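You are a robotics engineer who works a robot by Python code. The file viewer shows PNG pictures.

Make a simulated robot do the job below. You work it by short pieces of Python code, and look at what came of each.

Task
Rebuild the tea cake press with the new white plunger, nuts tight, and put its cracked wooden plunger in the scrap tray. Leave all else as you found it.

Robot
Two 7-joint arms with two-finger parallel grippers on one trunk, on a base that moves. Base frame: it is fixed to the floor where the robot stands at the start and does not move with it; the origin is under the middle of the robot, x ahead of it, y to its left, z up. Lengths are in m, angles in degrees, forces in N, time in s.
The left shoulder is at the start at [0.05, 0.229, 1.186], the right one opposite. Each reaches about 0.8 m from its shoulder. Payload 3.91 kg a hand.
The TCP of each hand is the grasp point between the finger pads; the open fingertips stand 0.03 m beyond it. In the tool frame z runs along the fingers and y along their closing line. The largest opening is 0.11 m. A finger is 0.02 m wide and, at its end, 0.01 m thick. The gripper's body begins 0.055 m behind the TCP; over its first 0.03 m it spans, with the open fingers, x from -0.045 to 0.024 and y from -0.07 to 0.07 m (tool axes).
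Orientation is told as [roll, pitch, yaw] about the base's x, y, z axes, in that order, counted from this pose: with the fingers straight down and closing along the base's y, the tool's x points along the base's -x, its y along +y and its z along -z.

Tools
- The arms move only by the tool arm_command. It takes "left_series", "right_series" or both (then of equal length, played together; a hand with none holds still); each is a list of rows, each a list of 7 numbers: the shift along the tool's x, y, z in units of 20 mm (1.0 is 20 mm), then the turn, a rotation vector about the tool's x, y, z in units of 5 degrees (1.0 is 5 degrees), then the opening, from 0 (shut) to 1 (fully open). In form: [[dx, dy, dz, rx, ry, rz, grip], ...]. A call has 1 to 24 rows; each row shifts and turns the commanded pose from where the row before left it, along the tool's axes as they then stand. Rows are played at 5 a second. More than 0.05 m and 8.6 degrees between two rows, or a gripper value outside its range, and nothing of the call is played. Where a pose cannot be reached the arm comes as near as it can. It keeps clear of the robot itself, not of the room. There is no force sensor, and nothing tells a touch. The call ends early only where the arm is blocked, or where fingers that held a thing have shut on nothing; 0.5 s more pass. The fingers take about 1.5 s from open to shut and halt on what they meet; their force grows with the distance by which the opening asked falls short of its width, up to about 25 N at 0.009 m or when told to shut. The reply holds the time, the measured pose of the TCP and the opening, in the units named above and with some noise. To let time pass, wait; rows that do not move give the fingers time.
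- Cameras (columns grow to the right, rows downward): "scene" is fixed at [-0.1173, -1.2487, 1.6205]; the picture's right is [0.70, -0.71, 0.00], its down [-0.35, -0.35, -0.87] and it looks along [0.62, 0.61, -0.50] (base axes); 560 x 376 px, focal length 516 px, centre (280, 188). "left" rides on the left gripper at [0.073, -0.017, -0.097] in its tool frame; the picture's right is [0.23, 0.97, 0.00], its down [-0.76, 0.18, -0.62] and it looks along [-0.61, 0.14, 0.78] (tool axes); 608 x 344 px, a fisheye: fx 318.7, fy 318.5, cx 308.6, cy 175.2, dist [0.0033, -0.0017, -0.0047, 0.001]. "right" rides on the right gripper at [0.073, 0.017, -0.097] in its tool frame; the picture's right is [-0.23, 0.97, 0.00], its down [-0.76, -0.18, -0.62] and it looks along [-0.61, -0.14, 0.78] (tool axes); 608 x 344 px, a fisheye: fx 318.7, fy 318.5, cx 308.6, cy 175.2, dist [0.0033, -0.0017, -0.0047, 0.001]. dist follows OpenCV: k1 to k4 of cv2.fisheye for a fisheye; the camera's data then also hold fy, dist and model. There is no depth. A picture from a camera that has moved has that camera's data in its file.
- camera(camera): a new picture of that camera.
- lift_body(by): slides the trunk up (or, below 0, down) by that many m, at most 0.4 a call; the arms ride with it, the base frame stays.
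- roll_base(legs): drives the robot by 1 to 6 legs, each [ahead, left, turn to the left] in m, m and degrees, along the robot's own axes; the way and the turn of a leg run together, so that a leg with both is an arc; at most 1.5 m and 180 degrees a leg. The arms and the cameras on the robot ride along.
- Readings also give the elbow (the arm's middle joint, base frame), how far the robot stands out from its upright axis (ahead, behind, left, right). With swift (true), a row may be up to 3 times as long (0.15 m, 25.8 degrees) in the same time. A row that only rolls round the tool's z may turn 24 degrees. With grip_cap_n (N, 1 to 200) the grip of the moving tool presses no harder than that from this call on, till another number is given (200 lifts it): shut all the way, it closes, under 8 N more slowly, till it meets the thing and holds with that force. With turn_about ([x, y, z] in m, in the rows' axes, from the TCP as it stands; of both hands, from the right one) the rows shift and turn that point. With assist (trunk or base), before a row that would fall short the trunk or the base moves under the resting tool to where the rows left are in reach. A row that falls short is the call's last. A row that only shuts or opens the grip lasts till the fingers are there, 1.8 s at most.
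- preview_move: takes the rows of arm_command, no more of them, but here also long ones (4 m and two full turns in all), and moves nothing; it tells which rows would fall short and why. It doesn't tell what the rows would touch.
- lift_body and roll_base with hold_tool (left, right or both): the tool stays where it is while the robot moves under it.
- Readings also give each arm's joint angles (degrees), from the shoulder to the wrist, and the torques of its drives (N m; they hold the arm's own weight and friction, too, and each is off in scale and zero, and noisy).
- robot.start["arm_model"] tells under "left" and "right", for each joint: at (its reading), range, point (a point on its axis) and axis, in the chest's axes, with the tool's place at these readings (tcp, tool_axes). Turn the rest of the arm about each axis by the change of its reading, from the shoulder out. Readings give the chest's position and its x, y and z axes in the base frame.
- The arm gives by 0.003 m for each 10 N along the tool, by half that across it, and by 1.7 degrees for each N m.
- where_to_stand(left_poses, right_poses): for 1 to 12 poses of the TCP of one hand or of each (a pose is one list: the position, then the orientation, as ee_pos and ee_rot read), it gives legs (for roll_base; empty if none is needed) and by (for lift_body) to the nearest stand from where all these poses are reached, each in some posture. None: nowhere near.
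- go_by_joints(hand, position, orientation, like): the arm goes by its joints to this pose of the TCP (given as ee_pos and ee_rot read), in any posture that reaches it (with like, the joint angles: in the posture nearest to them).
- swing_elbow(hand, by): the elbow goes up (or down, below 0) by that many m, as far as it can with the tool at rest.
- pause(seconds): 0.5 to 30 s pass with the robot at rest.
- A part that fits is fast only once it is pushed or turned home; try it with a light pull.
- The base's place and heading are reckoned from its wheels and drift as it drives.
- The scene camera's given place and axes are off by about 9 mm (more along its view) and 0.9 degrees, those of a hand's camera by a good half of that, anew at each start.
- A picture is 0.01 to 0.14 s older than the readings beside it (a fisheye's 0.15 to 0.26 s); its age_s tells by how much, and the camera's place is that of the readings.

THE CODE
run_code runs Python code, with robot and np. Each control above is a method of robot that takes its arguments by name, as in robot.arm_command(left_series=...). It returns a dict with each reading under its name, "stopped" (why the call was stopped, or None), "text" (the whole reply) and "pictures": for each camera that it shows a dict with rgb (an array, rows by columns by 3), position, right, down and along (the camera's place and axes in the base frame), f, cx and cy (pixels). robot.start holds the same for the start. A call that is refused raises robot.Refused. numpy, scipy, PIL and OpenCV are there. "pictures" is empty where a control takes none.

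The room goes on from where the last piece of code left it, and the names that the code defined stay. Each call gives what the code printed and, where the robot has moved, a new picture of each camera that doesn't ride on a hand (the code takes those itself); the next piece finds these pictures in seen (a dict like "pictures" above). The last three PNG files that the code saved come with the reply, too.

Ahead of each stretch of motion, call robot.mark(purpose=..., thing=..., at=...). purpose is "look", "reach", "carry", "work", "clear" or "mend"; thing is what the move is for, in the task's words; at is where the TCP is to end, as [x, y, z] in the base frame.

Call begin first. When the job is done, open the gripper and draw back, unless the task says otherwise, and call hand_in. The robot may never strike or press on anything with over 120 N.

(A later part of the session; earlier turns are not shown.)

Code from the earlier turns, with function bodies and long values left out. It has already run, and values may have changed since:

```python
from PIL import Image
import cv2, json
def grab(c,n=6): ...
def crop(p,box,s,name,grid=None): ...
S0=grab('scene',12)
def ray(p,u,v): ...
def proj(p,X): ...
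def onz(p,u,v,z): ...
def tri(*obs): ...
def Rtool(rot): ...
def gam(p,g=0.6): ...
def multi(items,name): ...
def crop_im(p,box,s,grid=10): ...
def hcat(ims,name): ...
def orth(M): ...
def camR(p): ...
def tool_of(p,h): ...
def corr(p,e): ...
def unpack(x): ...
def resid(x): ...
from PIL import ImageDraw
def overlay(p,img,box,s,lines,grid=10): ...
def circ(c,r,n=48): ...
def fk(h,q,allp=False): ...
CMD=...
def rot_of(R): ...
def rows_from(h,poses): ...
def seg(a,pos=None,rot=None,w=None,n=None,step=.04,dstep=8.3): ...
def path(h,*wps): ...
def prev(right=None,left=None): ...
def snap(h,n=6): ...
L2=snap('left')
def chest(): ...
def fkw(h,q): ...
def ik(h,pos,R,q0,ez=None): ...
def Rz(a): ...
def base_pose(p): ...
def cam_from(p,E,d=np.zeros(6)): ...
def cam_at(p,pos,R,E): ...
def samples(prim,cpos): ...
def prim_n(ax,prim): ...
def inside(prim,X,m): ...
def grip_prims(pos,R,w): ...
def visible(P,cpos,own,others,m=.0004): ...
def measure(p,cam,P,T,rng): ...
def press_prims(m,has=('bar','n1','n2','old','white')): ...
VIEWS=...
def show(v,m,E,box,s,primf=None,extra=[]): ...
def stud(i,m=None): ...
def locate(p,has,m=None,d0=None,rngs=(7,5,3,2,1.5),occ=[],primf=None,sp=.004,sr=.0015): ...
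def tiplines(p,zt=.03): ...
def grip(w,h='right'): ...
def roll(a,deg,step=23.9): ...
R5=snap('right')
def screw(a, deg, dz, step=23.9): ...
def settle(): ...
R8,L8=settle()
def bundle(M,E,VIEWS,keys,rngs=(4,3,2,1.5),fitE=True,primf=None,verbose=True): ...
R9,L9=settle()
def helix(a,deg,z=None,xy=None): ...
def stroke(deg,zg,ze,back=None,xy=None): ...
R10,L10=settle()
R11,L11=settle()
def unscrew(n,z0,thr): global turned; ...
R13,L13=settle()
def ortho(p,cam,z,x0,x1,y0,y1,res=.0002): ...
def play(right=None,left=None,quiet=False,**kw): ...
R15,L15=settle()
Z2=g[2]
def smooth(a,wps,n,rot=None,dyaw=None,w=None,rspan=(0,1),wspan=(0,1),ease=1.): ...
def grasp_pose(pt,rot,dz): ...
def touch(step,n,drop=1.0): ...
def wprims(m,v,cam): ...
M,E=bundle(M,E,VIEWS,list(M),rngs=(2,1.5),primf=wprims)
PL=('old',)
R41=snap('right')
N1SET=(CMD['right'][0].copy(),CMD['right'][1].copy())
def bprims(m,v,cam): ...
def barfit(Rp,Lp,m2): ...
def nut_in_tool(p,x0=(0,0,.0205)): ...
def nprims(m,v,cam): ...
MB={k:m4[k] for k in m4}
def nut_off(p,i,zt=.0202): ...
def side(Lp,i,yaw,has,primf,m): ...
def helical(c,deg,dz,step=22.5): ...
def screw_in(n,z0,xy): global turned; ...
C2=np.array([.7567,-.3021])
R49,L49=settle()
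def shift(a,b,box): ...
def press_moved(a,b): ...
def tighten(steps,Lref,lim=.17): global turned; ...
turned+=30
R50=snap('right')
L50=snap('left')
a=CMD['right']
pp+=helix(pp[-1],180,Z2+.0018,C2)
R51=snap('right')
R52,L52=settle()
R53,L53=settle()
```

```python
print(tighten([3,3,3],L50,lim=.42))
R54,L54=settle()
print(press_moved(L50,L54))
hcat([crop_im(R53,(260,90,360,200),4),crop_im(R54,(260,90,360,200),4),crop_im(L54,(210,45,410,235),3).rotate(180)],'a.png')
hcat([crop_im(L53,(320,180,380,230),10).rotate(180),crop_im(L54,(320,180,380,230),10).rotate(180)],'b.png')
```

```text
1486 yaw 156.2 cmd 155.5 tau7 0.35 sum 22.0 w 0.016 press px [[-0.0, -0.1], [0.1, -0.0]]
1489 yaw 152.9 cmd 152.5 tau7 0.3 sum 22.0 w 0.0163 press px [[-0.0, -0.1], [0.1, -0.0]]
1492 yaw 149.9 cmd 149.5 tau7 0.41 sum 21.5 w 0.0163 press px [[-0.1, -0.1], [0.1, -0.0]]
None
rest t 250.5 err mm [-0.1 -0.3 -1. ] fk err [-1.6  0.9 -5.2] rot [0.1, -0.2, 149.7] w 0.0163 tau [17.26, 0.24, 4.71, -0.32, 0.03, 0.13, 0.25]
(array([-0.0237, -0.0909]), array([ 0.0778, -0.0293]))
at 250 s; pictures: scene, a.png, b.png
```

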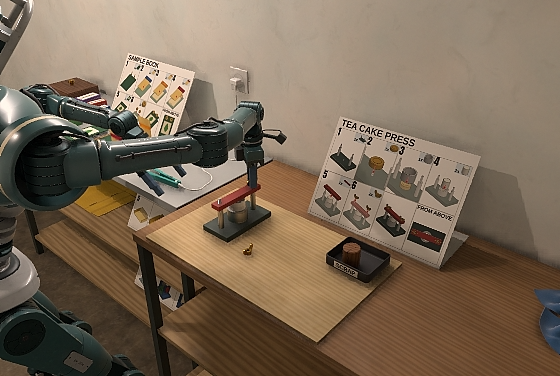

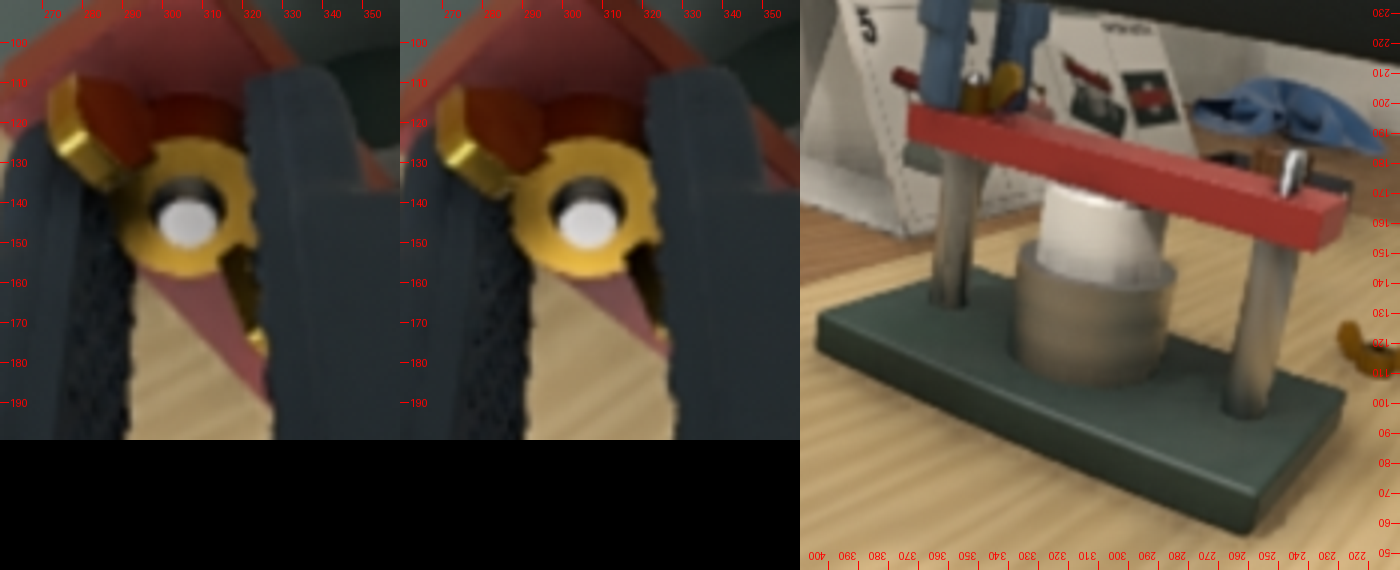

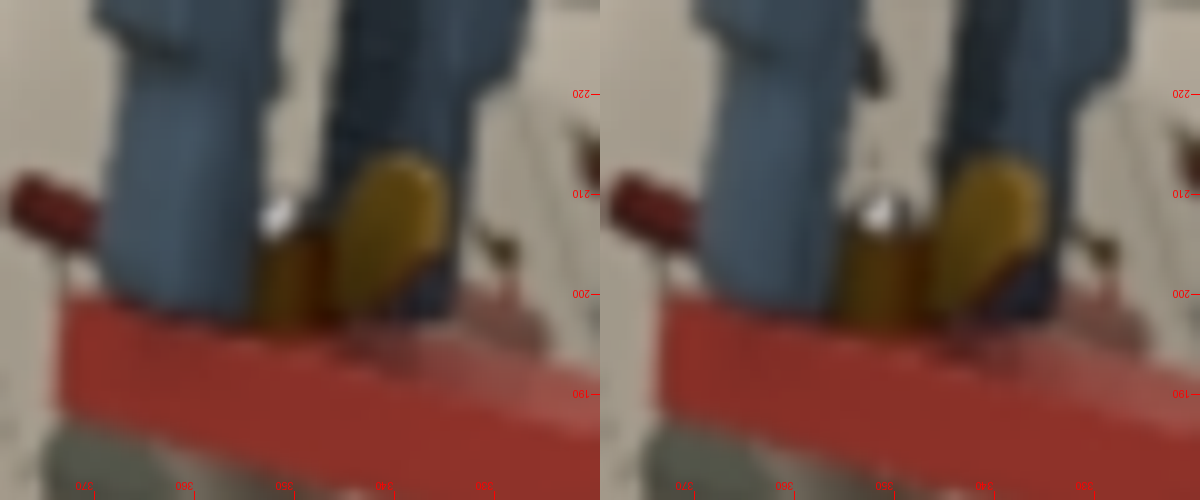

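```python
p0=CMD['right'][0]
robot.mark(purpose='clear',thing='far nut',at=(p0+[0,0,.03]).tolist())
r=play(grip(.036)); R55=snap('right')
uv=nut_in_tool(R41,(-.014,0,.0315))[1];o,d=ray(cam_at(R41,np.zeros(3),np.eye(3),E),*uv);nt=o+d*(.0315-o[2])/d[2];print(uv,nt)
g=N1SET[0]+N1SET[1]@[nt[0],nt[1],0];g[2]=.8392
pp=smooth(CMD['right'],[p0+[0,0,.025],[.73,-.335,.972],[.65,-.41,.945],g+[.003,.002,.06],g+[0,0,.03],g],18,rot=[0,0,12],dyaw=222.5,w=.034,rspan=(.22,.76))
for a in pp: print(a[0],np.round(rot_of(a[1]),1))
print(prev(pp))
```

```text
right t 251.0 pos [0.7565, -0.3025, 0.9355] rot [0.2, -0.2, 149.4] err mm [-0.2 -0.4 -1. ] w 0.0364 
   q [85.6, 25.2, -94.9, 55.1, -89.3, 82.3, 63.8] tau [17.18, 0.14, 4.77, -0.31, -0.04, 0.01, 0.05]
[313.5 154.6] [-0.0147 -0.0001  0.0315]
[ 0.7567 -0.3021  0.9395] [  0.    0.  149.5]
[ 0.7567 -0.3021  0.9479] [  0.    0.  149.5]
[ 0.7567 -0.3021  0.9588] [  0.    0.  149.5]
[ 0.7542 -0.3054  0.9655] [  0.    0.  150.4]
[ 0.7413 -0.3216  0.9706] [  0.    0.  173.3]
[ 0.7255 -0.3398  0.9719] [   0.     0.  -163.8]
[ 0.7087 -0.3575  0.9695] [   0.     0.  -140.9]
[ 0.6898 -0.3761  0.9641] [   0.    0. -118.]
[ 0.6706 -0.3936  0.9562] [  0.    0.  -95.1]
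[ 0.6529 -0.4079  0.9468] [  0.    0.  -72.2]
[ 0.6363 -0.4189  0.933 ] [  0.    0.  -49.3]
[ 0.6222 -0.4272  0.9129] [  0.    0.  -26.5]
[ 0.6164 -0.4306  0.8933] [ 0.   0.  -3.6]
[ 0.6145 -0.4319  0.8745] [ 0.  0. 12.]
[ 0.6144 -0.432   0.8594] [ 0.  0. 12.]
[ 0.6144 -0.432   0.8483] [ 0.  0. 12.]
[ 0.6144 -0.432   0.8415] [ 0.  0. 12.]
[ 0.6144 -0.432   0.8392] [ 0.  0. 12.]
every row is in reach
at 251 s; pictures: scene
```

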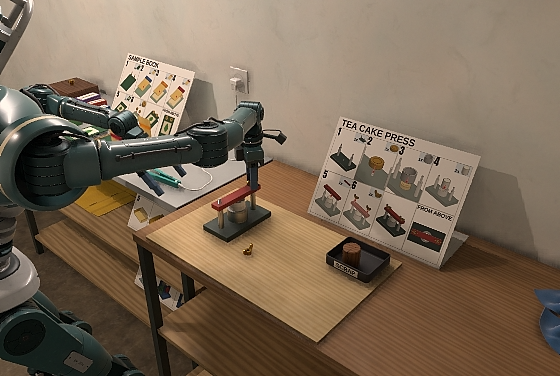

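```python
robot.mark(purpose='reach',thing='near nut',at=g.tolist())
r=play(pp,swift=True)
R56,L56=settle()
uv=nut_in_tool(R56)[1];o,d=ray(cam_at(R56,np.zeros(3),np.eye(3),E),*uv);nt=o+d*(.0202-o[2])/d[2];print(uv,nt*1e3)
hcat([crop_im(R54,(260,90,360,200),4),crop_im(R55,(260,90,360,200),4),crop_im(R56,(260,90,360,200),4)],'a.png')
hcat([crop_im(L8,(320,180,380,230),10).rotate(180),crop_im(L56,(320,180,380,230),10).rotate(180)],'b.png')
```

```text
right t 254.9 pos [0.6132, -0.4314, 0.8385] rot [0.0, -0.1, 12.0] err mm [-1.2  0.6 -0.7] w 0.0333 
   q [76.8, 58.6, -101.4, 93.1, -98.7, 67.9, -151.9] tau [11.68, 1.6, 5.42, 0.53, -0.08, -0.02, 0.0]
rest t 255.4 err mm [-1.2  0.5 -0.5] fk err [-1.   0.6 -3.6] rot [0.0, -0.1, 11.9] w 0.0333 tau [12.29, 2.08, 5.52, 0.64, -0.03, 0.03, 0.01]
[304.6 140.5] [ 1.2307 -0.7247 20.2   ]
at 255 s; pictures: scene, a.png, b.png
```

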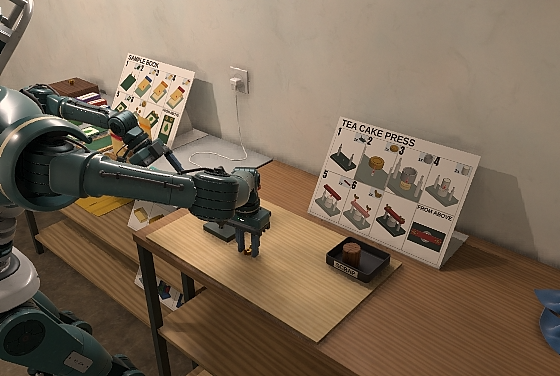

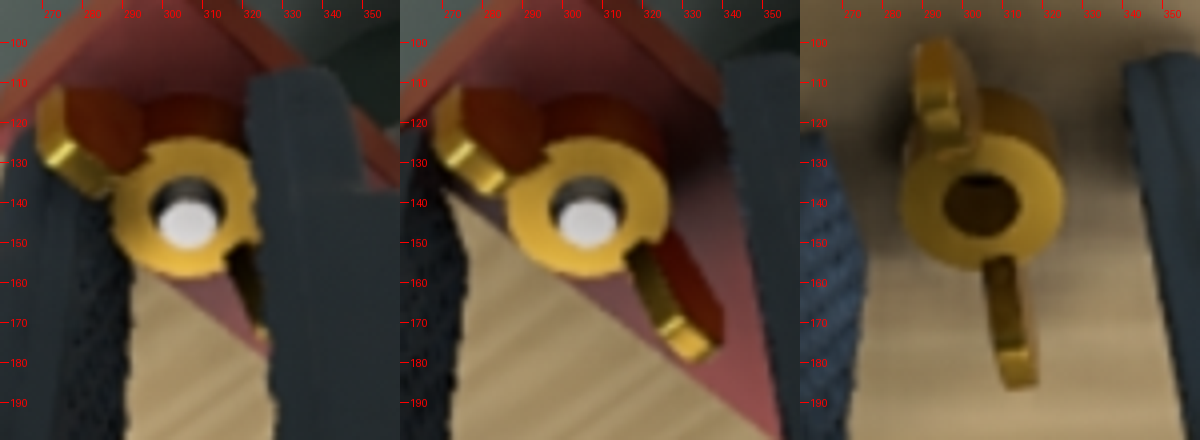

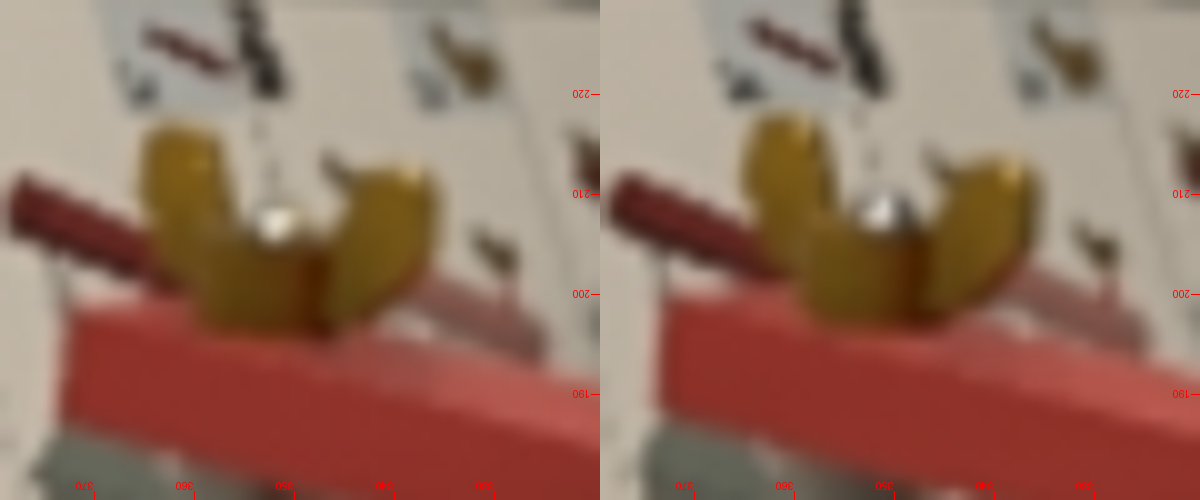

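```python
def wing_angle(p,zt=.0202):
    # score of the wings' outline against the picture, over the angle in the tool frame
    cam=cam_at(p,np.zeros(3),np.eye(3),E); return cam
c0=cam_at(R55,np.zeros(3),np.eye(3),E)
def wang(p,a,b,z):
    A=onz(c0,*a,z);B=onz(c0,*b,z);d=p['meas'][1]@(B-A);return (np.degrees(np.arctan2(d[1],d[0]))+90)%180-90,np.linalg.norm(d)
print('far nut now',wang(R55,(274.5,128),(330.5,172.5),.0102),'before',wang(R15,(295,113),(313.5,174),.012))
Rt=CMD['right'][1]
r=play(path('right',dict(pos=CMD['right'][0]+Rt@[.0014,-.0007,0],w=.028,n=2),dict(w=0,n=1)))
R57=snap('right')
p0=CMD['right'][0];H1P=np.array([.6288,-.3078,.954])
robot.mark(purpose='carry',thing='near nut',at=[.6288,-.3078,.941])
pp=smooth(CMD['right'],[p0+[0,0,.02],[.615,-.422,.895],[.623,-.36,.958],H1P+[-.001,-.007,.01],H1P],16,rot=[0,0,41],rspan=(.35,.95))
print(prev(pp))
r=play(pp)
R58,L58=settle()
v,off=nut_off(R58,1)
hcat([show(v,MB,E,(220,40,400,220),4,primf=nprims),crop_im(R57,(260,90,360,200),4)],'a.png')
hcat([side(L13,1,41,('bar','n2','old','white'),None,M),side(L58,1,41,PL,nprims,MB)],'b.png')
sv=CMD['right'];CMD['right']=[R13['cmd'][0],R13['cmd'][1],0];_,ref1=nut_off(R13,1);CMD['right']=sv
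```

```text
far nut now (np.float64(1.9607096946625688), np.float64(0.03186520681501106)) before (np.float64(3.191559305519604), np.float64(0.030909245200864147))
right t 256.4 pos [0.6127, -0.432, 0.8408] rot [-0.1, -0.1, 11.9] err mm [-0.4  1.   1.6] w 0.017 
   q [76.8, 59.1, -101.4, 93.6, -98.9, 67.8, -151.7] tau [11.38, 1.76, 5.46, 0.75, 0.06, 0.06, -0.02]
every row is in reach
right t 259.9 pos [0.6283, -0.3079, 0.953] rot [-0.1, 0.2, 40.6] err mm [-0.5 -0.1 -1. ] w 0.0168 
   q [88.5, 45.3, -96.2, 98.1, -92.2, 83.2, -164.5] tau [13.52, 0.09, 6.14, 0.41, -0.13, -0.07, 0.04]
rest t 260.4 err mm [-0.6  0.  -0.8] fk err [-1.4  0.4 -3.8] rot [-0.1, 0.2, 40.6] w 0.0168 tau [13.62, 0.57, 6.13, 0.14, -0.04, 0.01, 0.01]
uv [306.9 143.7] in tool [-0.6271 -0.1307 20.2   ] tool-cmd [-1.3695  1.2322 -0.6465] nut base - stud foot [-0.2143  1.1064 17.4204] fit 0.28010085152942976 114
uv [306.5 143. ] in tool [-0.2293 -0.2172 20.2   ] tool-cmd [-0.0764  0.269   0.2222] nut base - stud foot [ 0.2449 -0.067   7.2223] fit 0.2448997063416586 100
at 260 s; pictures: scene, a.png, b.png
```

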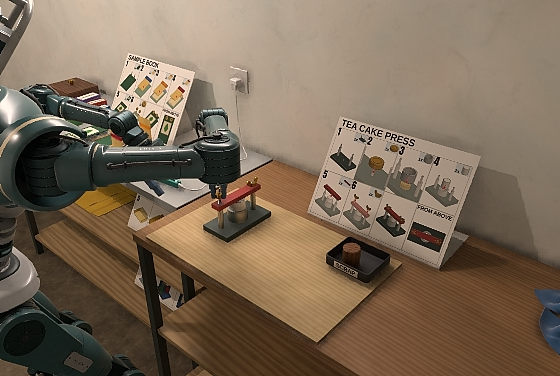

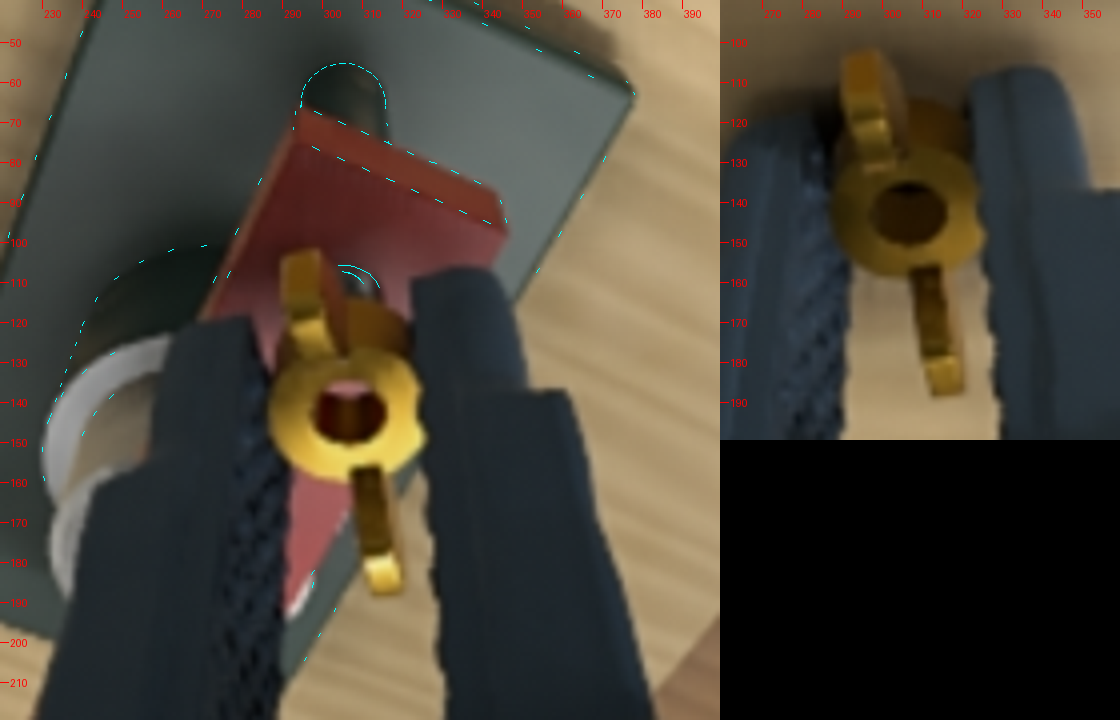

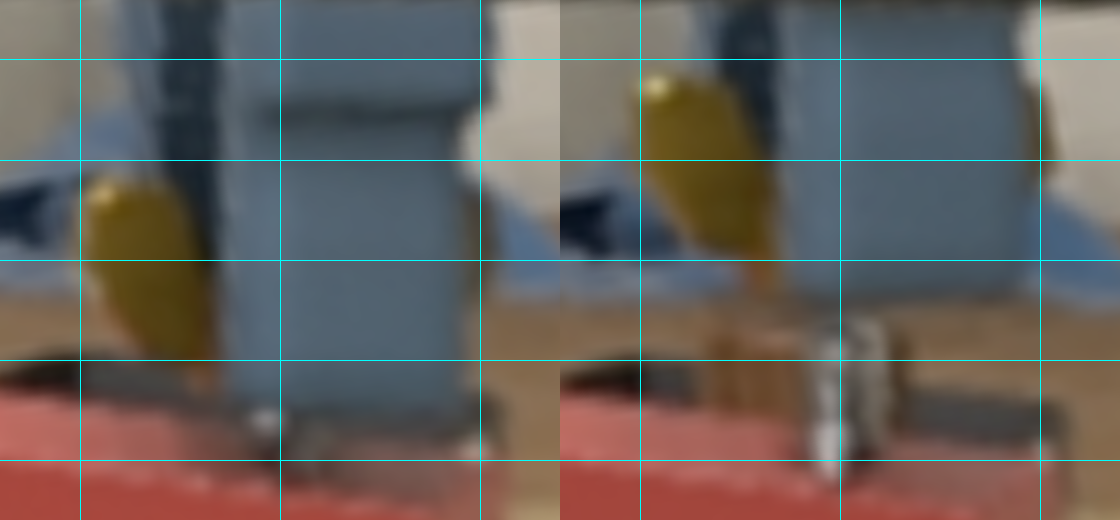

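```python
p0=CMD['right'][0]+[.0002,-.0007,0]
r=play(path('right',dict(pos=p0-[0,0,.0015],n=1),dict(pos=p0-[0,0,.008],n=4)))
t=r['right_joint torques']
if t[0]+t[2]>17.8:
    r=play(path('right',dict(pos=p0-[0,0,.0131],n=3)))
R59,L59=settle()
v,off=nut_off(R59,1)
hcat([crop_im(R13,(260,90,360,200),4),crop_im(R59,(260,90,360,200),4),side(L59,1,41,PL,nprims,MB)],'a.png')
```

```text
right t 261.8 pos [0.6291, -0.3075, 0.9457] rot [-0.1, 0.2, 40.6] err mm [ 0.1  1.  -0.3] w 0.0168 
   q [88.5, 45.1, -97.8, 97.8, -92.3, 81.6, -164.6] tau [13.33, -0.36, 6.09, -0.17, -0.07, -0.01, 0.03]
right t 262.6 pos [0.6278, -0.3074, 0.9419] rot [-0.1, 0.2, 40.6] err mm [-1.2  1.1  1. ] w 0.017 
   q [88.1, 45.1, -98.0, 97.7, -92.7, 81.2, -164.6] tau [13.69, 0.23, 6.64, 0.37, -0.25, -0.26, 0.03]
rest t 263.1 err mm [-1.1  1.1  1. ] fk err [-1.   0.2 -3.2] rot [-0.1, 0.2, 40.6] w 0.0169 tau [14.2, -0.07, 6.5, -0.06, -0.19, -0.18, 0.0]
uv [306.9 143.1] in tool [-0.3213 -0.0582 20.2   ] tool-cmd [-1.6442  0.9596  0.2032] nut base - stud foot [-0.5898 -0.011   5.1702] fit 0.22862364286574877 96
at 263 s; pictures: scene, a.png
```

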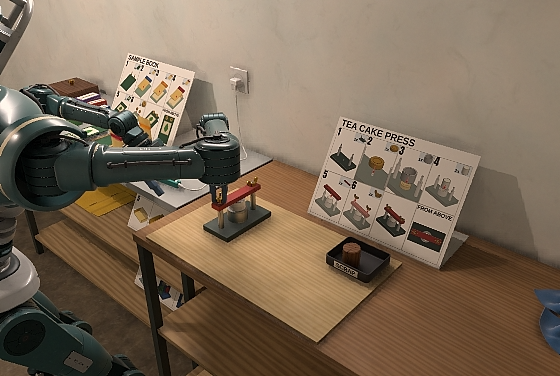

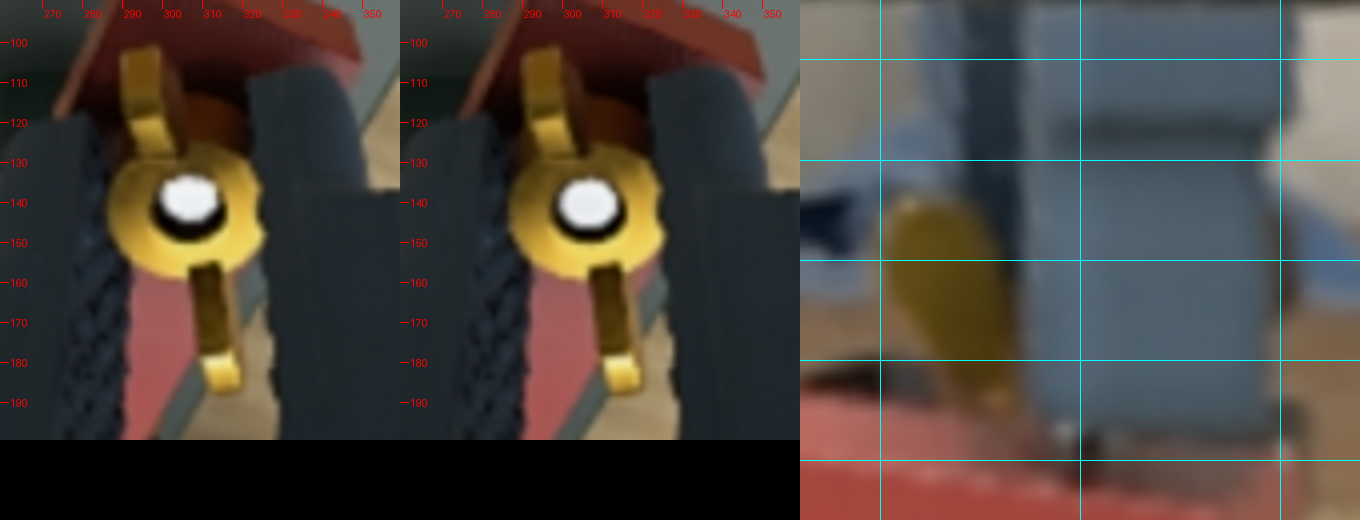

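```python
C1=np.array([.629,-.3083])
robot.mark(purpose='work',thing='near nut',at=[.629,-.3083,.936])
pp=[(p-[0,0,.0008],R,g) for p,R,g in helical(C1,-328,-.0011)]
r=play(pp,swift=True); turned=328
R60,L60=settle()
v,off=nut_off(R60,1);print(press_moved(L50,L60))
hcat([crop_im(R59,(260,90,360,200),4),crop_im(R60,(260,90,360,200),4),side(L60,1,41,PL,nprims,MB)],'a.png')
```

```text
right t 266.6 pos [0.6279, -0.309, 0.9413] rot [-0.1, 0.0, 72.8] err mm [-1.2 -0.5  2.3] w 0.0169 
   q [82.9, 45.5, -91.2, 97.8, -95.9, 84.4, 162.9] tau [11.83, -0.45, 5.48, 0.12, -0.06, -0.17, 0.11]
rest t 267.1 err mm [-1.1 -0.4  2.3] fk err [-1.   0.5 -3. ] rot [-0.1, 0.1, 72.6] w 0.0169 tau [12.43, -0.39, 5.58, 0.32, -0.08, -0.45, 0.04]
uv [307.7 143.2] in tool [-0.4545  0.2723 20.2   ] tool-cmd [-1.4442  0.8937  0.1147] nut base - stud foot [-0.5806  0.3468  3.1808] fit 0.44528585151710753 224
(array([-0.1215, -0.0101]), array([-0.0585,  0.0957]))
at 267 s; pictures: scene, a.png
```

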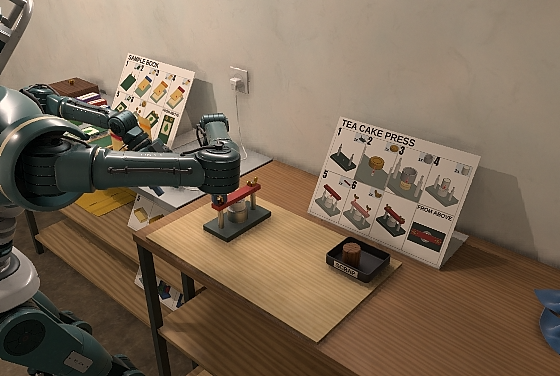

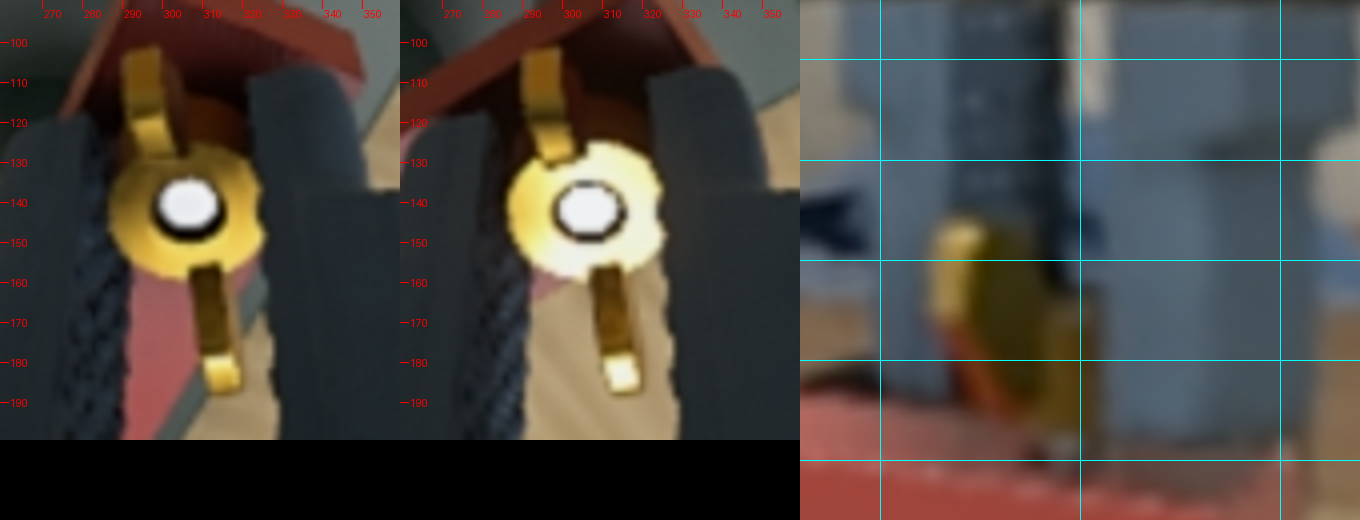

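```python
screw_in(3,.9362,C1)
R61,L61=settle()
v,off=nut_off(R61,1);print(press_moved(L50,L61))
hcat([crop_im(p,(288,122,326,162),7) for p in (R5,R9,R10,R61,R11)],'a.png')
```

```text
508 err [ 0.2  0.  -0.6] tau 20.0 -0.39 -0.53 0.08 w 0.0169 j7 163.2
688 err [-1.2  0.6 -1.5] tau 20.6 -0.32 -0.66 0.1 w 0.017 j7 163.1
868 err [-1.   0.6 -1.4] tau 19.5 0.91 -0.06 0.07 w 0.0174 j7 162.8
rest t 285.7 err mm [-1.   0.6 -1.4] fk err [-1. -0. -4.] rot [0.3, -0.1, 72.7] w 0.0174 tau [13.66, 0.5, 5.97, 0.46, -0.08, 0.01, -0.02]
uv [307.2 142.7] in tool [-0.1487  0.1184 20.2   ] tool-cmd [-1.2278  0.6884 -1.5832] nut base - stud foot [-0.5374  0.0545  0.8704] fit 0.4249437003798326 231
(array([-0.0759, -0.1404]), array([0.0874, 0.0023]))
at 286 s; pictures: scene, a.png
```

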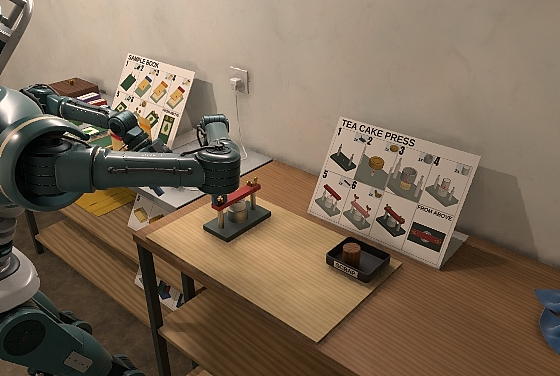

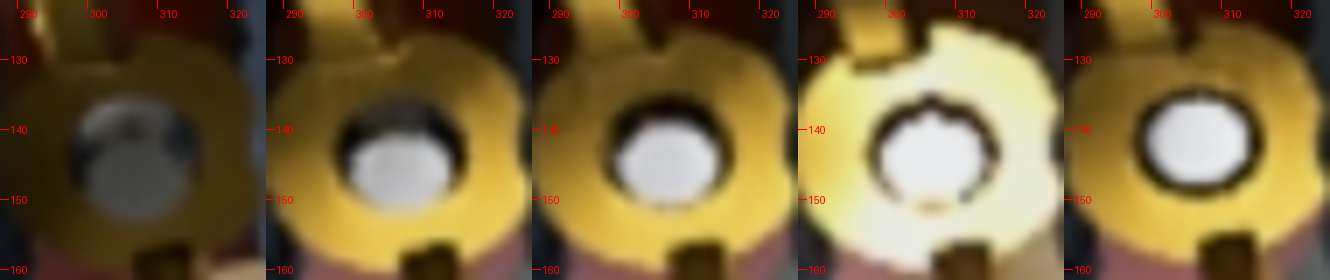

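```python
screw_in(2,.9368,C1)
a=CMD['right'];pp=[(a[0],a[1],.052/.11)];pp+=helix(pp[-1],180,.9373,C1);pp.append((pp[-1][0],pp[-1][1],0.));pp+=roll(pp[-1],-80)
r=play(pp);turned+=80
R62,L62=settle();print(turned,press_moved(L50,L62))
hcat([crop_im(R5,(260,90,360,200),4),crop_im(R62,(260,90,360,200),4),crop_im(L62,(210,140,290,215),6).rotate(180)],'a.png')
```

```text
1048 err [-1.1  0.5 -1.3] tau 21.1 -1.25 -0.47 0.08 w 0.0174 j7 163.0
1228 err [-1.7  1.1  0.7] tau 19.7 0.26 0.04 0.06 w 0.0168 j7 163.1
right t 302.6 pos [0.6286, -0.3081, 0.9365] rot [0.1, 0.1, 172.5] err mm [-0.4  0.2 -0.8] w 0.0168 
   q [83.7, 45.3, -93.1, 97.5, -95.5, 83.1, 63.3] tau [13.37, 0.8, 6.39, 0.59, -0.15, -0.19, 0.03]
rest t 303.1 err mm [-0.4  0.1 -0.8] fk err [-0.9  0.2 -6. ] rot [0.1, 0.1, 172.6] w 0.0168 tau [13.88, 0.3, 5.99, 0.41, -0.11, -0.02, -0.07]
1308 (array([-0.0623, -0.1399]), array([ 0.1037, -0.0104]))
at 303 s; pictures: scene, a.png
```

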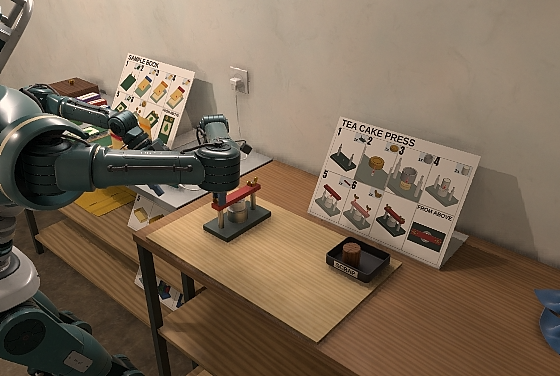

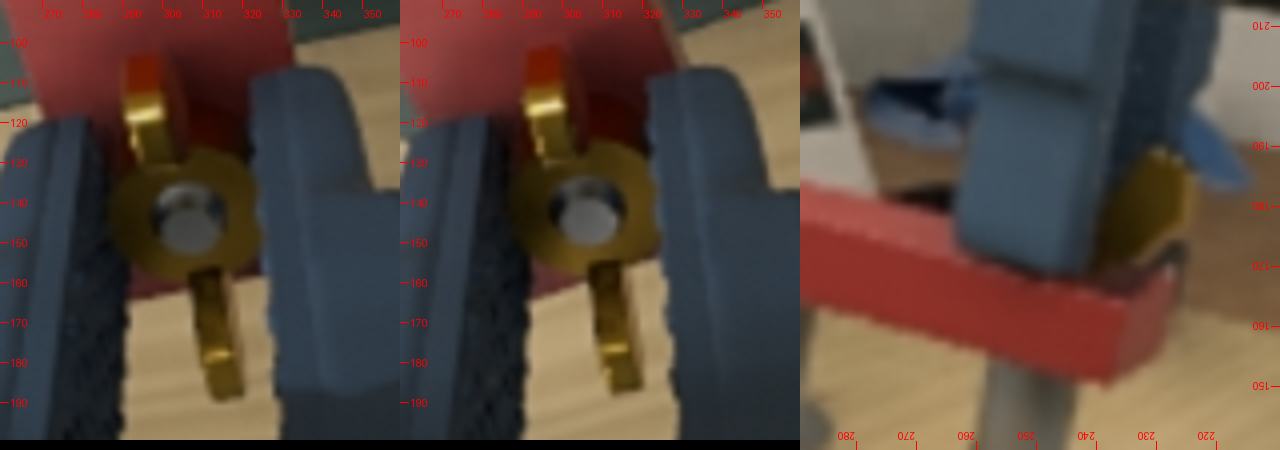

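```python
hit=tighten([33,33,34],L62,lim=.2)
if not hit:
    a=CMD['right'];pp=[(a[0],a[1],.052/.11)];pp+=helix(pp[-1],180,.9369,C1);pp.append((pp[-1][0],pp[-1][1],0.));pp+=roll(pp[-1],-35)
    r=play(pp);turned+=35
    print(tighten([23,20,8,5],L62,lim=.25))
R63,L63=settle();print(turned,press_moved(L50,L63))
hcat([crop_im(R5,(260,90,360,200),4),crop_im(R63,(260,90,360,200),4),crop_im(L63,(210,140,290,215),6).rotate(180)],'a.png')
```

```text
1341 yaw 139.7 cmd 140.0 tau7 -0.05 sum 21.6 w 0.0168 press px [[-0.0, -0.1], [0.0, 0.0]]
1374 yaw 106.7 cmd 107.0 tau7 0.03 sum 26.2 w 0.0169 press px [[-0.1, -0.0], [-0.0, 0.0]]
1408 yaw 72.5 cmd 73.0 tau7 0.09 sum 26.8 w 0.0169 press px [[-0.1, -0.1], [-0.0, 0.1]]
right t 311.6 pos [0.6283, -0.3081, 0.9389] rot [0.3, 0.0, -142.2] err mm [-0.7  0.2  2. ] w 0.0169 
   q [84.6, 45.2, -93.9, 97.6, -95.1, 83.0, 18.2] tau [11.52, -0.26, 5.13, -0.09, -0.17, -0.26, -0.02]
1466 yaw -165.4 cmd -165.0 tau7 -0.01 sum 17.9 w 0.0164 press px [[0.1, -0.0], [0.1, 0.1]]
1486 yaw 175.3 cmd 175.0 tau7 0.32 sum 17.3 w 0.0164 press px [[0.1, -0.0], [-0.1, 0.1]]
True
rest t 313.5 err mm [-1.5  0.   0.3] fk err [-0.8  0.5 -3.1] rot [0.3, 0.1, 175.0] w 0.0158 tau [12.03, 0.64, 4.91, 0.42, 0.09, 0.05, 0.24]
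1486 (array([ 0.0313, -0.1151]), array([ 0.1035, -0.0009]))
at 313 s; pictures: scene, a.png
```

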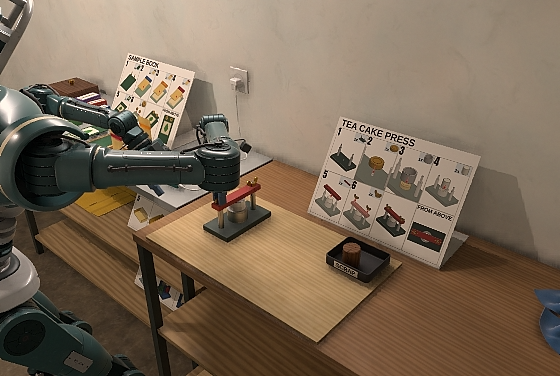

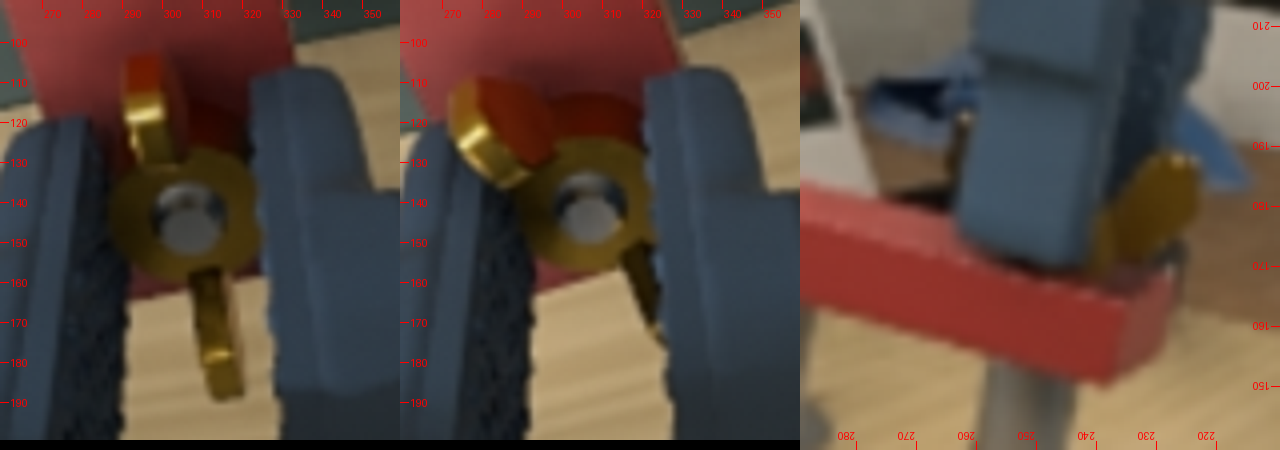

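```python
print(tighten([3,3,3,3],L62,lim=.42))
R64,L64=settle();print(turned,press_moved(L50,L64))
hcat([crop_im(R63,(260,90,360,200),4),crop_im(R64,(260,90,360,200),4),crop_im(L64,(210,140,290,215),6).rotate(180)],'a.png')
```

```text
1489 yaw 172.4 cmd 172.0 tau7 0.26 sum 17.0 w 0.0163 press px [[0.1, -0.0], [0.0, 0.0]]
1492 yaw 169.5 cmd 169.0 tau7 0.38 sum 18.4 w 0.0167 press px [[0.1, 0.0], [-0.0, 0.1]]
1495 yaw 166.5 cmd 166.0 tau7 0.42 sum 17.4 w 0.0167 press px [[0.1, 0.0], [0.1, 0.0]]
1498 yaw 163.6 cmd 163.0 tau7 0.46 sum 17.3 w 0.0165 press px [[0.1, 0.0], [0.0, 0.1]]
True
rest t 315.8 err mm [-1.   0.1  0.9] fk err [-0.7  0.5 -3.7] rot [0.1, -0.1, 163.4] w 0.0165 tau [12.08, 0.3, 5.28, -0.07, 0.22, 0.07, 0.32]
1498 (array([ 0.0486, -0.1122]), array([0.052 , 0.0456]))
at 316 s; pictures: scene, a.png
```

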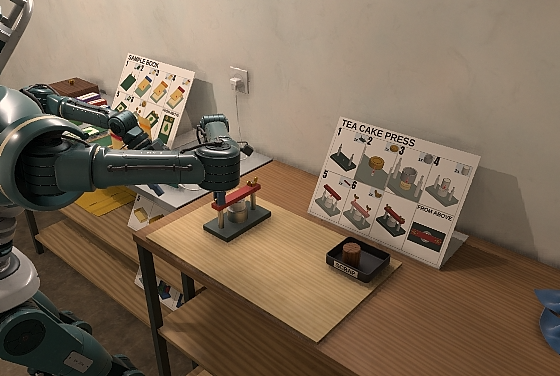

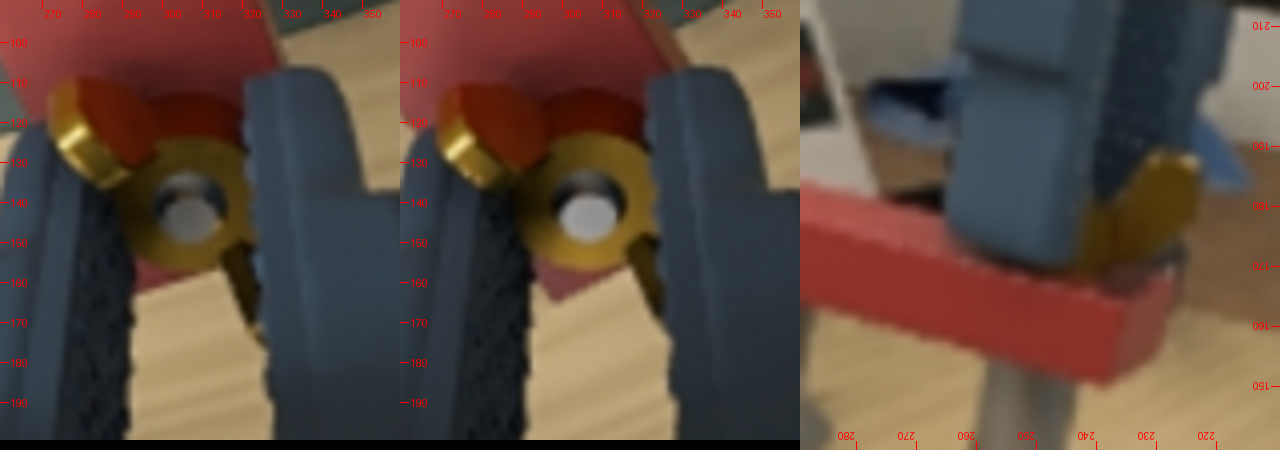

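```python
p0=CMD['right'][0]
robot.mark(purpose='clear',thing='near nut',at=[.55,-.40,1.06])
r=play(grip(.04))
r=play(smooth(CMD['right'],[p0+[0,0,.03],p0+[0,-.004,.07]],5,w=.075,wspan=(.2,1)))
R65,L65=settle()
VV={'R':locate(R65,('bar','n1','n2','old')),'L':locate(L65,('bar','n1','n2','old'),sr=.004)}
m5,_=bundle(M,E,VV,['ph','hh','oh'],rngs=(2,1.5),fitE=False);print({k:M[k] for k in('ph','hh','oh')},press_moved(L8,L65))
print('near nut angle',wang(R65,*[(0,0),(1,1)],.08) if False else '')
hcat([crop_im(L2,(210,45,410,235),3.4).rotate(180),crop_im(L65,(210,45,410,235),3.4).rotate(180)],'a.png')
def side2(Lp,cam,i,yaw):
    u=Rz(yaw)@[1,0,0]; ts=np.arange(.028,-.028,-.0001); zs=np.arange(.03,-.016,-.0001); T,Z=np.meshgrid(ts,zs)
    uv=proj(cam,stud(i)+T.reshape(-1,1)*u+Z.reshape(-1,1)*[0,0,1]).reshape(T.shape+(2,)).astype(np.float32)
    im=Image.fromarray(cv2.remap(gam(Lp,.8),uv[...,0],uv[...,1],cv2.INTER_CUBIC)); d=ImageDraw.Draw(im)
    for z in(0,.011,.022): d.line([(0,(.03-z)*1e4),(560,(.03-z)*1e4)],fill='cyan')
    return im
hcat([side2(L2,VIEWS['L2']['cam'],1,3),side2(L65,VV['L']['cam'],1,16)],'b.png')
crop_im(R65,(200,0,420,180),4).save('c.png')
```

```text
right t 316.6 pos [0.628, -0.3078, 0.9363] rot [0.1, -0.1, 162.9] err mm [-1.   0.5 -0.6] w 0.0393 
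   q [84.3, 45.2, -93.7, 97.4, -95.0, 82.9, 72.9] tau [13.77, 0.35, 6.09, 0.37, -0.07, 0.03, 0.03]
right t 318.0 pos [0.6268, -0.3124, 1.0083] rot [0.1, 0.0, 162.9] err mm [-2.2 -0.1  1.4] w 0.0749 
   q [90.6, 46.6, -89.6, 98.9, -89.5, 90.8, 72.6] tau [13.62, 0.08, 6.15, -0.33, -0.06, 0.05, -0.05]
rest t 318.5 err mm [-2.  -0.1  1.3] fk err [-1.2  0.4 -4.3] rot [0.1, 0.0, 162.9] w 0.0749 tau [12.96, -0.57, 6.0, -0.09, -0.09, -0.01, 0.0]
R 105 med px 0.39 [ 0.6 -0.6 -0.5 -0.3 -1.5 -1.2]
L 314 med px 0.28 [-0.3 -0.1  0.5 -0.2 -0.9 -0.5]
{'ph': (0.0654, 0.2), 'hh': (0.0118, 0.3), 'oh': (0.0625, 0.3)}
{'ph': 0.06520916167454532, 'hh': 0.011294664094727012, 'oh': 0.06233878698843236} (array([0.1966, 0.036 ]), array([0.114 , 0.3131]))
near nut angle
at 319 s; pictures: scene, a.png, b.png, c.png
```

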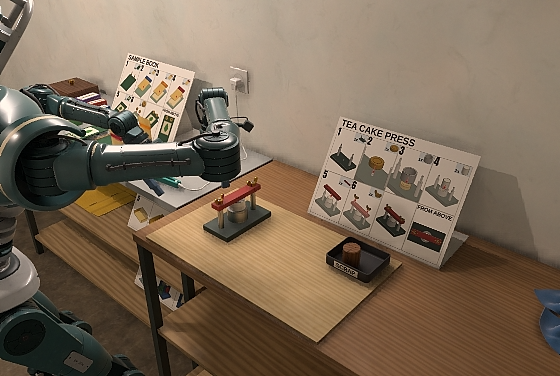

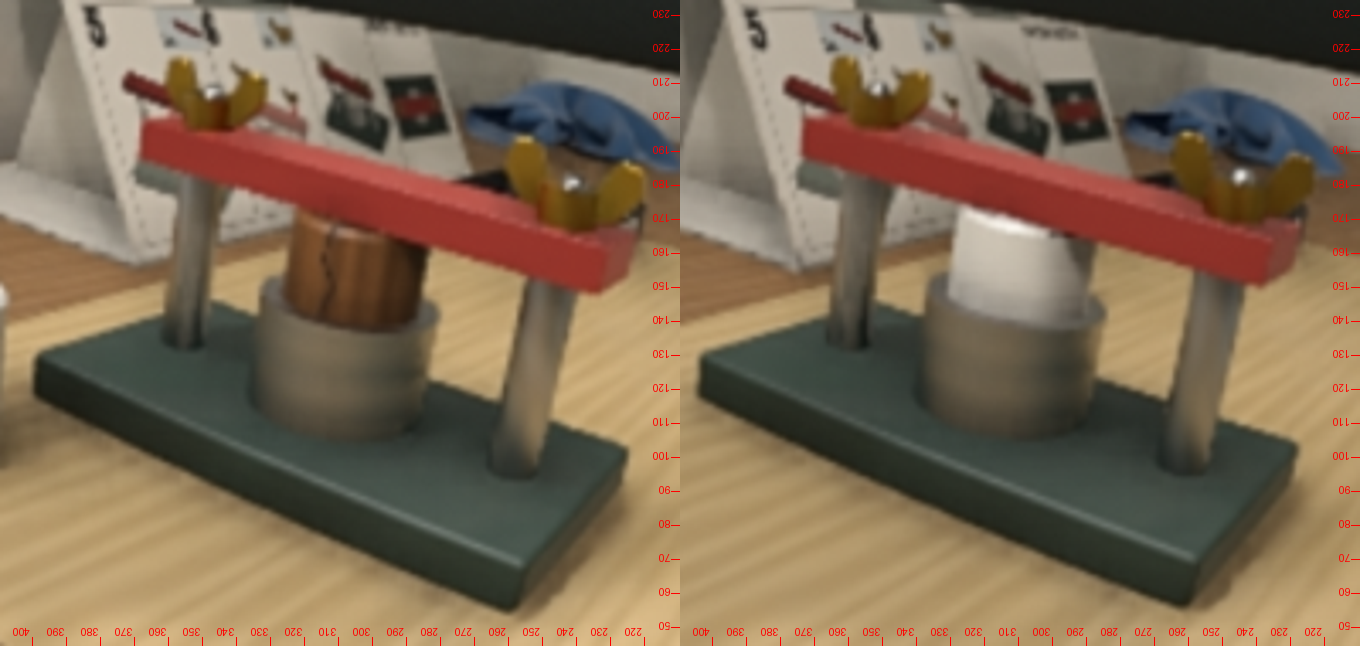

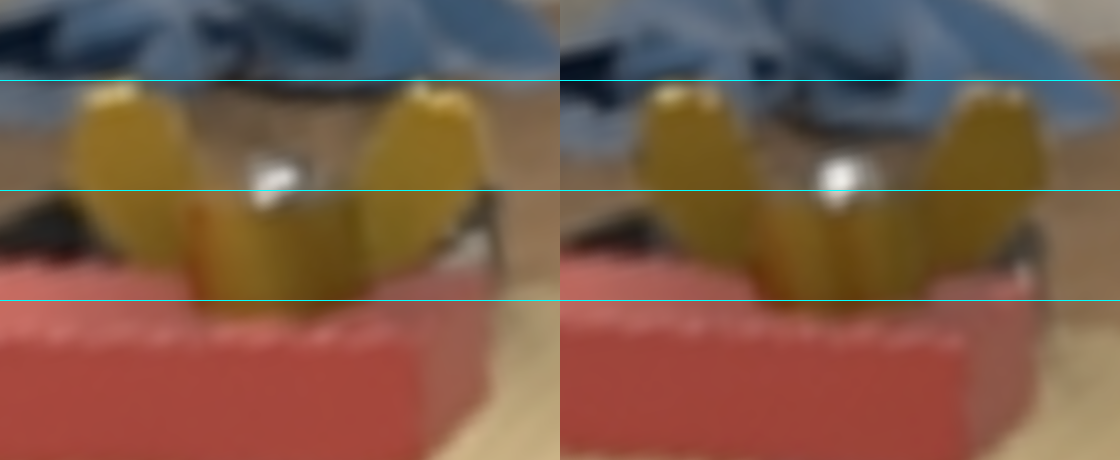

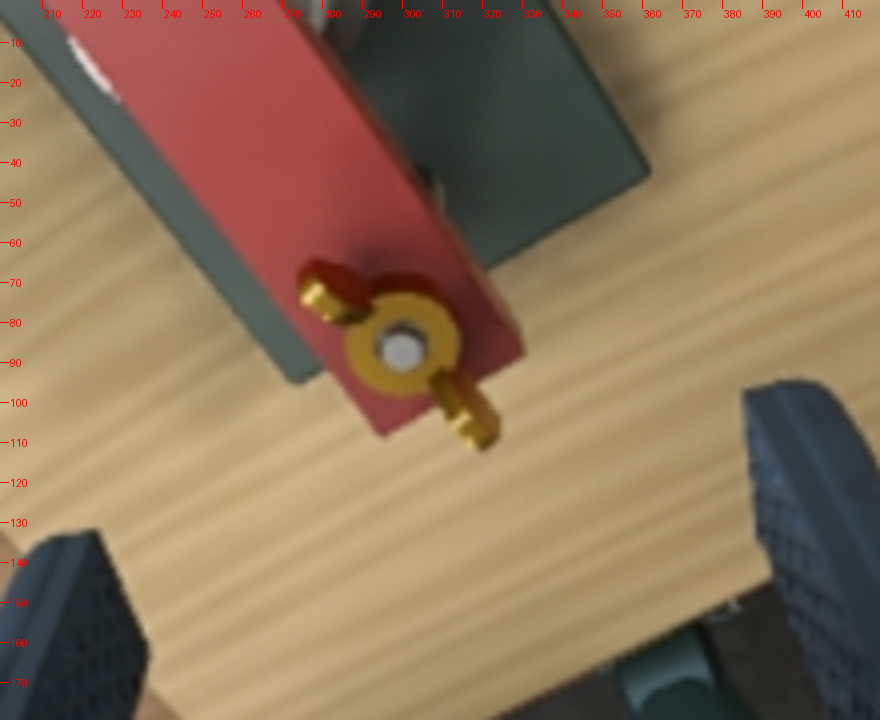

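```python
robot.mark(purpose='clear',thing='tea cake press',at=[.53,-.39,1.06])
pr=smooth(CMD['right'],[[.53,-.39,1.06]],7,w=.11);pl=smooth(CMD['left'],[[.55,-.06,1.02]],7)
print(prev(pr,pl))
r=play(pr,pl)
r=robot.pause(seconds=1.0)
S9=grab('scene',10)
hcat([crop_im(S0,(190,165,400,295),3.2),crop_im(S9,(190,165,400,295),3.2)],'a.png')
Image.fromarray((np.abs(S9['rgb'].astype(int)-S0['rgb']).clip(0,63)*4).astype(np.uint8)).resize((1120,752)).save('b.png')
```

```text
every row is in reach
right t 320.2 pos [0.5287, -0.3881, 1.0606] rot [0.0, -0.1, 163.0] err mm [-1.3  1.9  0.6] w 0.11 
   q [97.4, 69.1, -86.5, 121.4, -82.1, 97.6, 73.1] tau [9.12, -1.43, 5.47, -0.97, -0.02, 0.09, -0.04]
left t 320.2 pos [0.549, -0.0614, 1.0189] rot [0.3, -39.9, -68.1] err mm [-1.  -1.4 -1.1] w 0.11 
   q [78.5, 46.5, -82.1, 122.1, 79.7, -53.9, 4.8] tau [10.84, 1.16, 6.62, -0.22, 0.08, 0.56, 0.15]
at 321 s; pictures: scene, a.png, b.png
```

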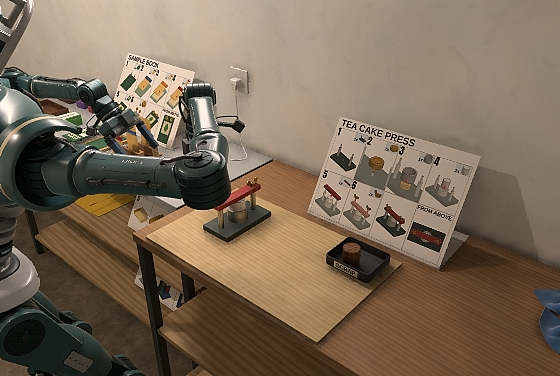

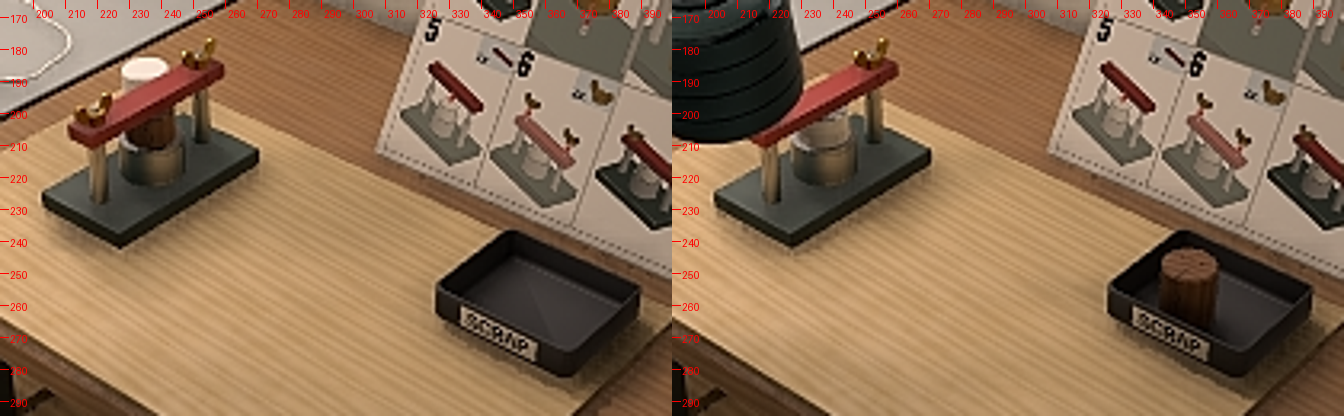

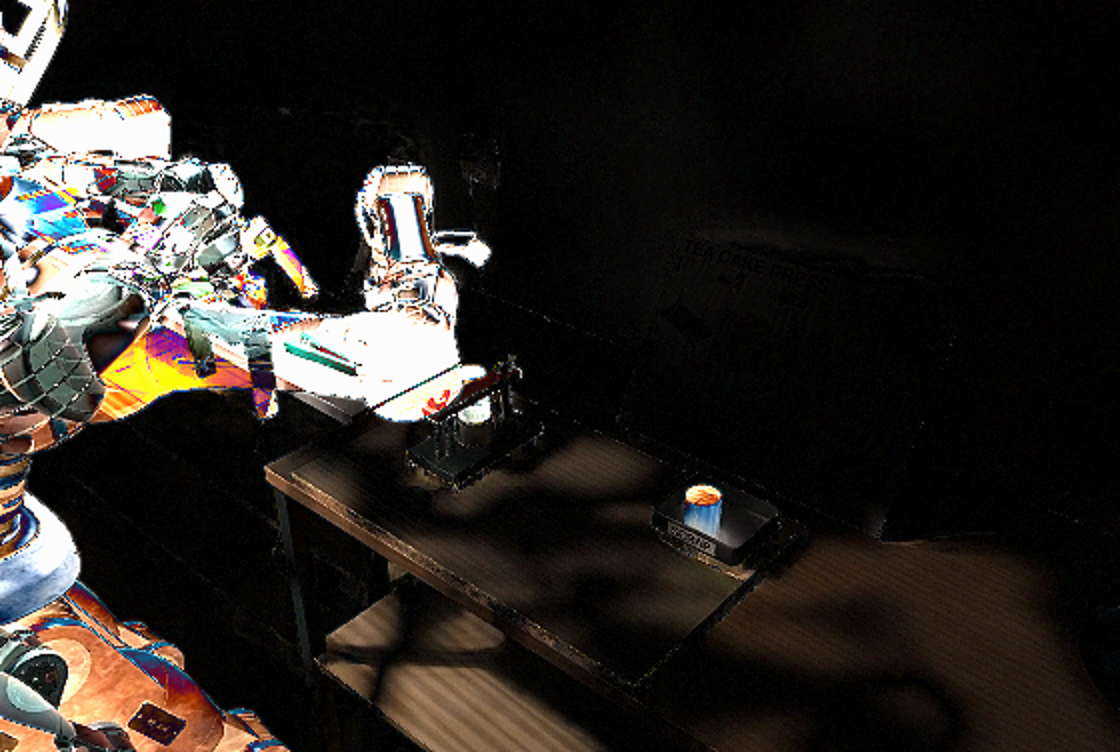

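Request:
hand_in()

```text
Handed in.
```

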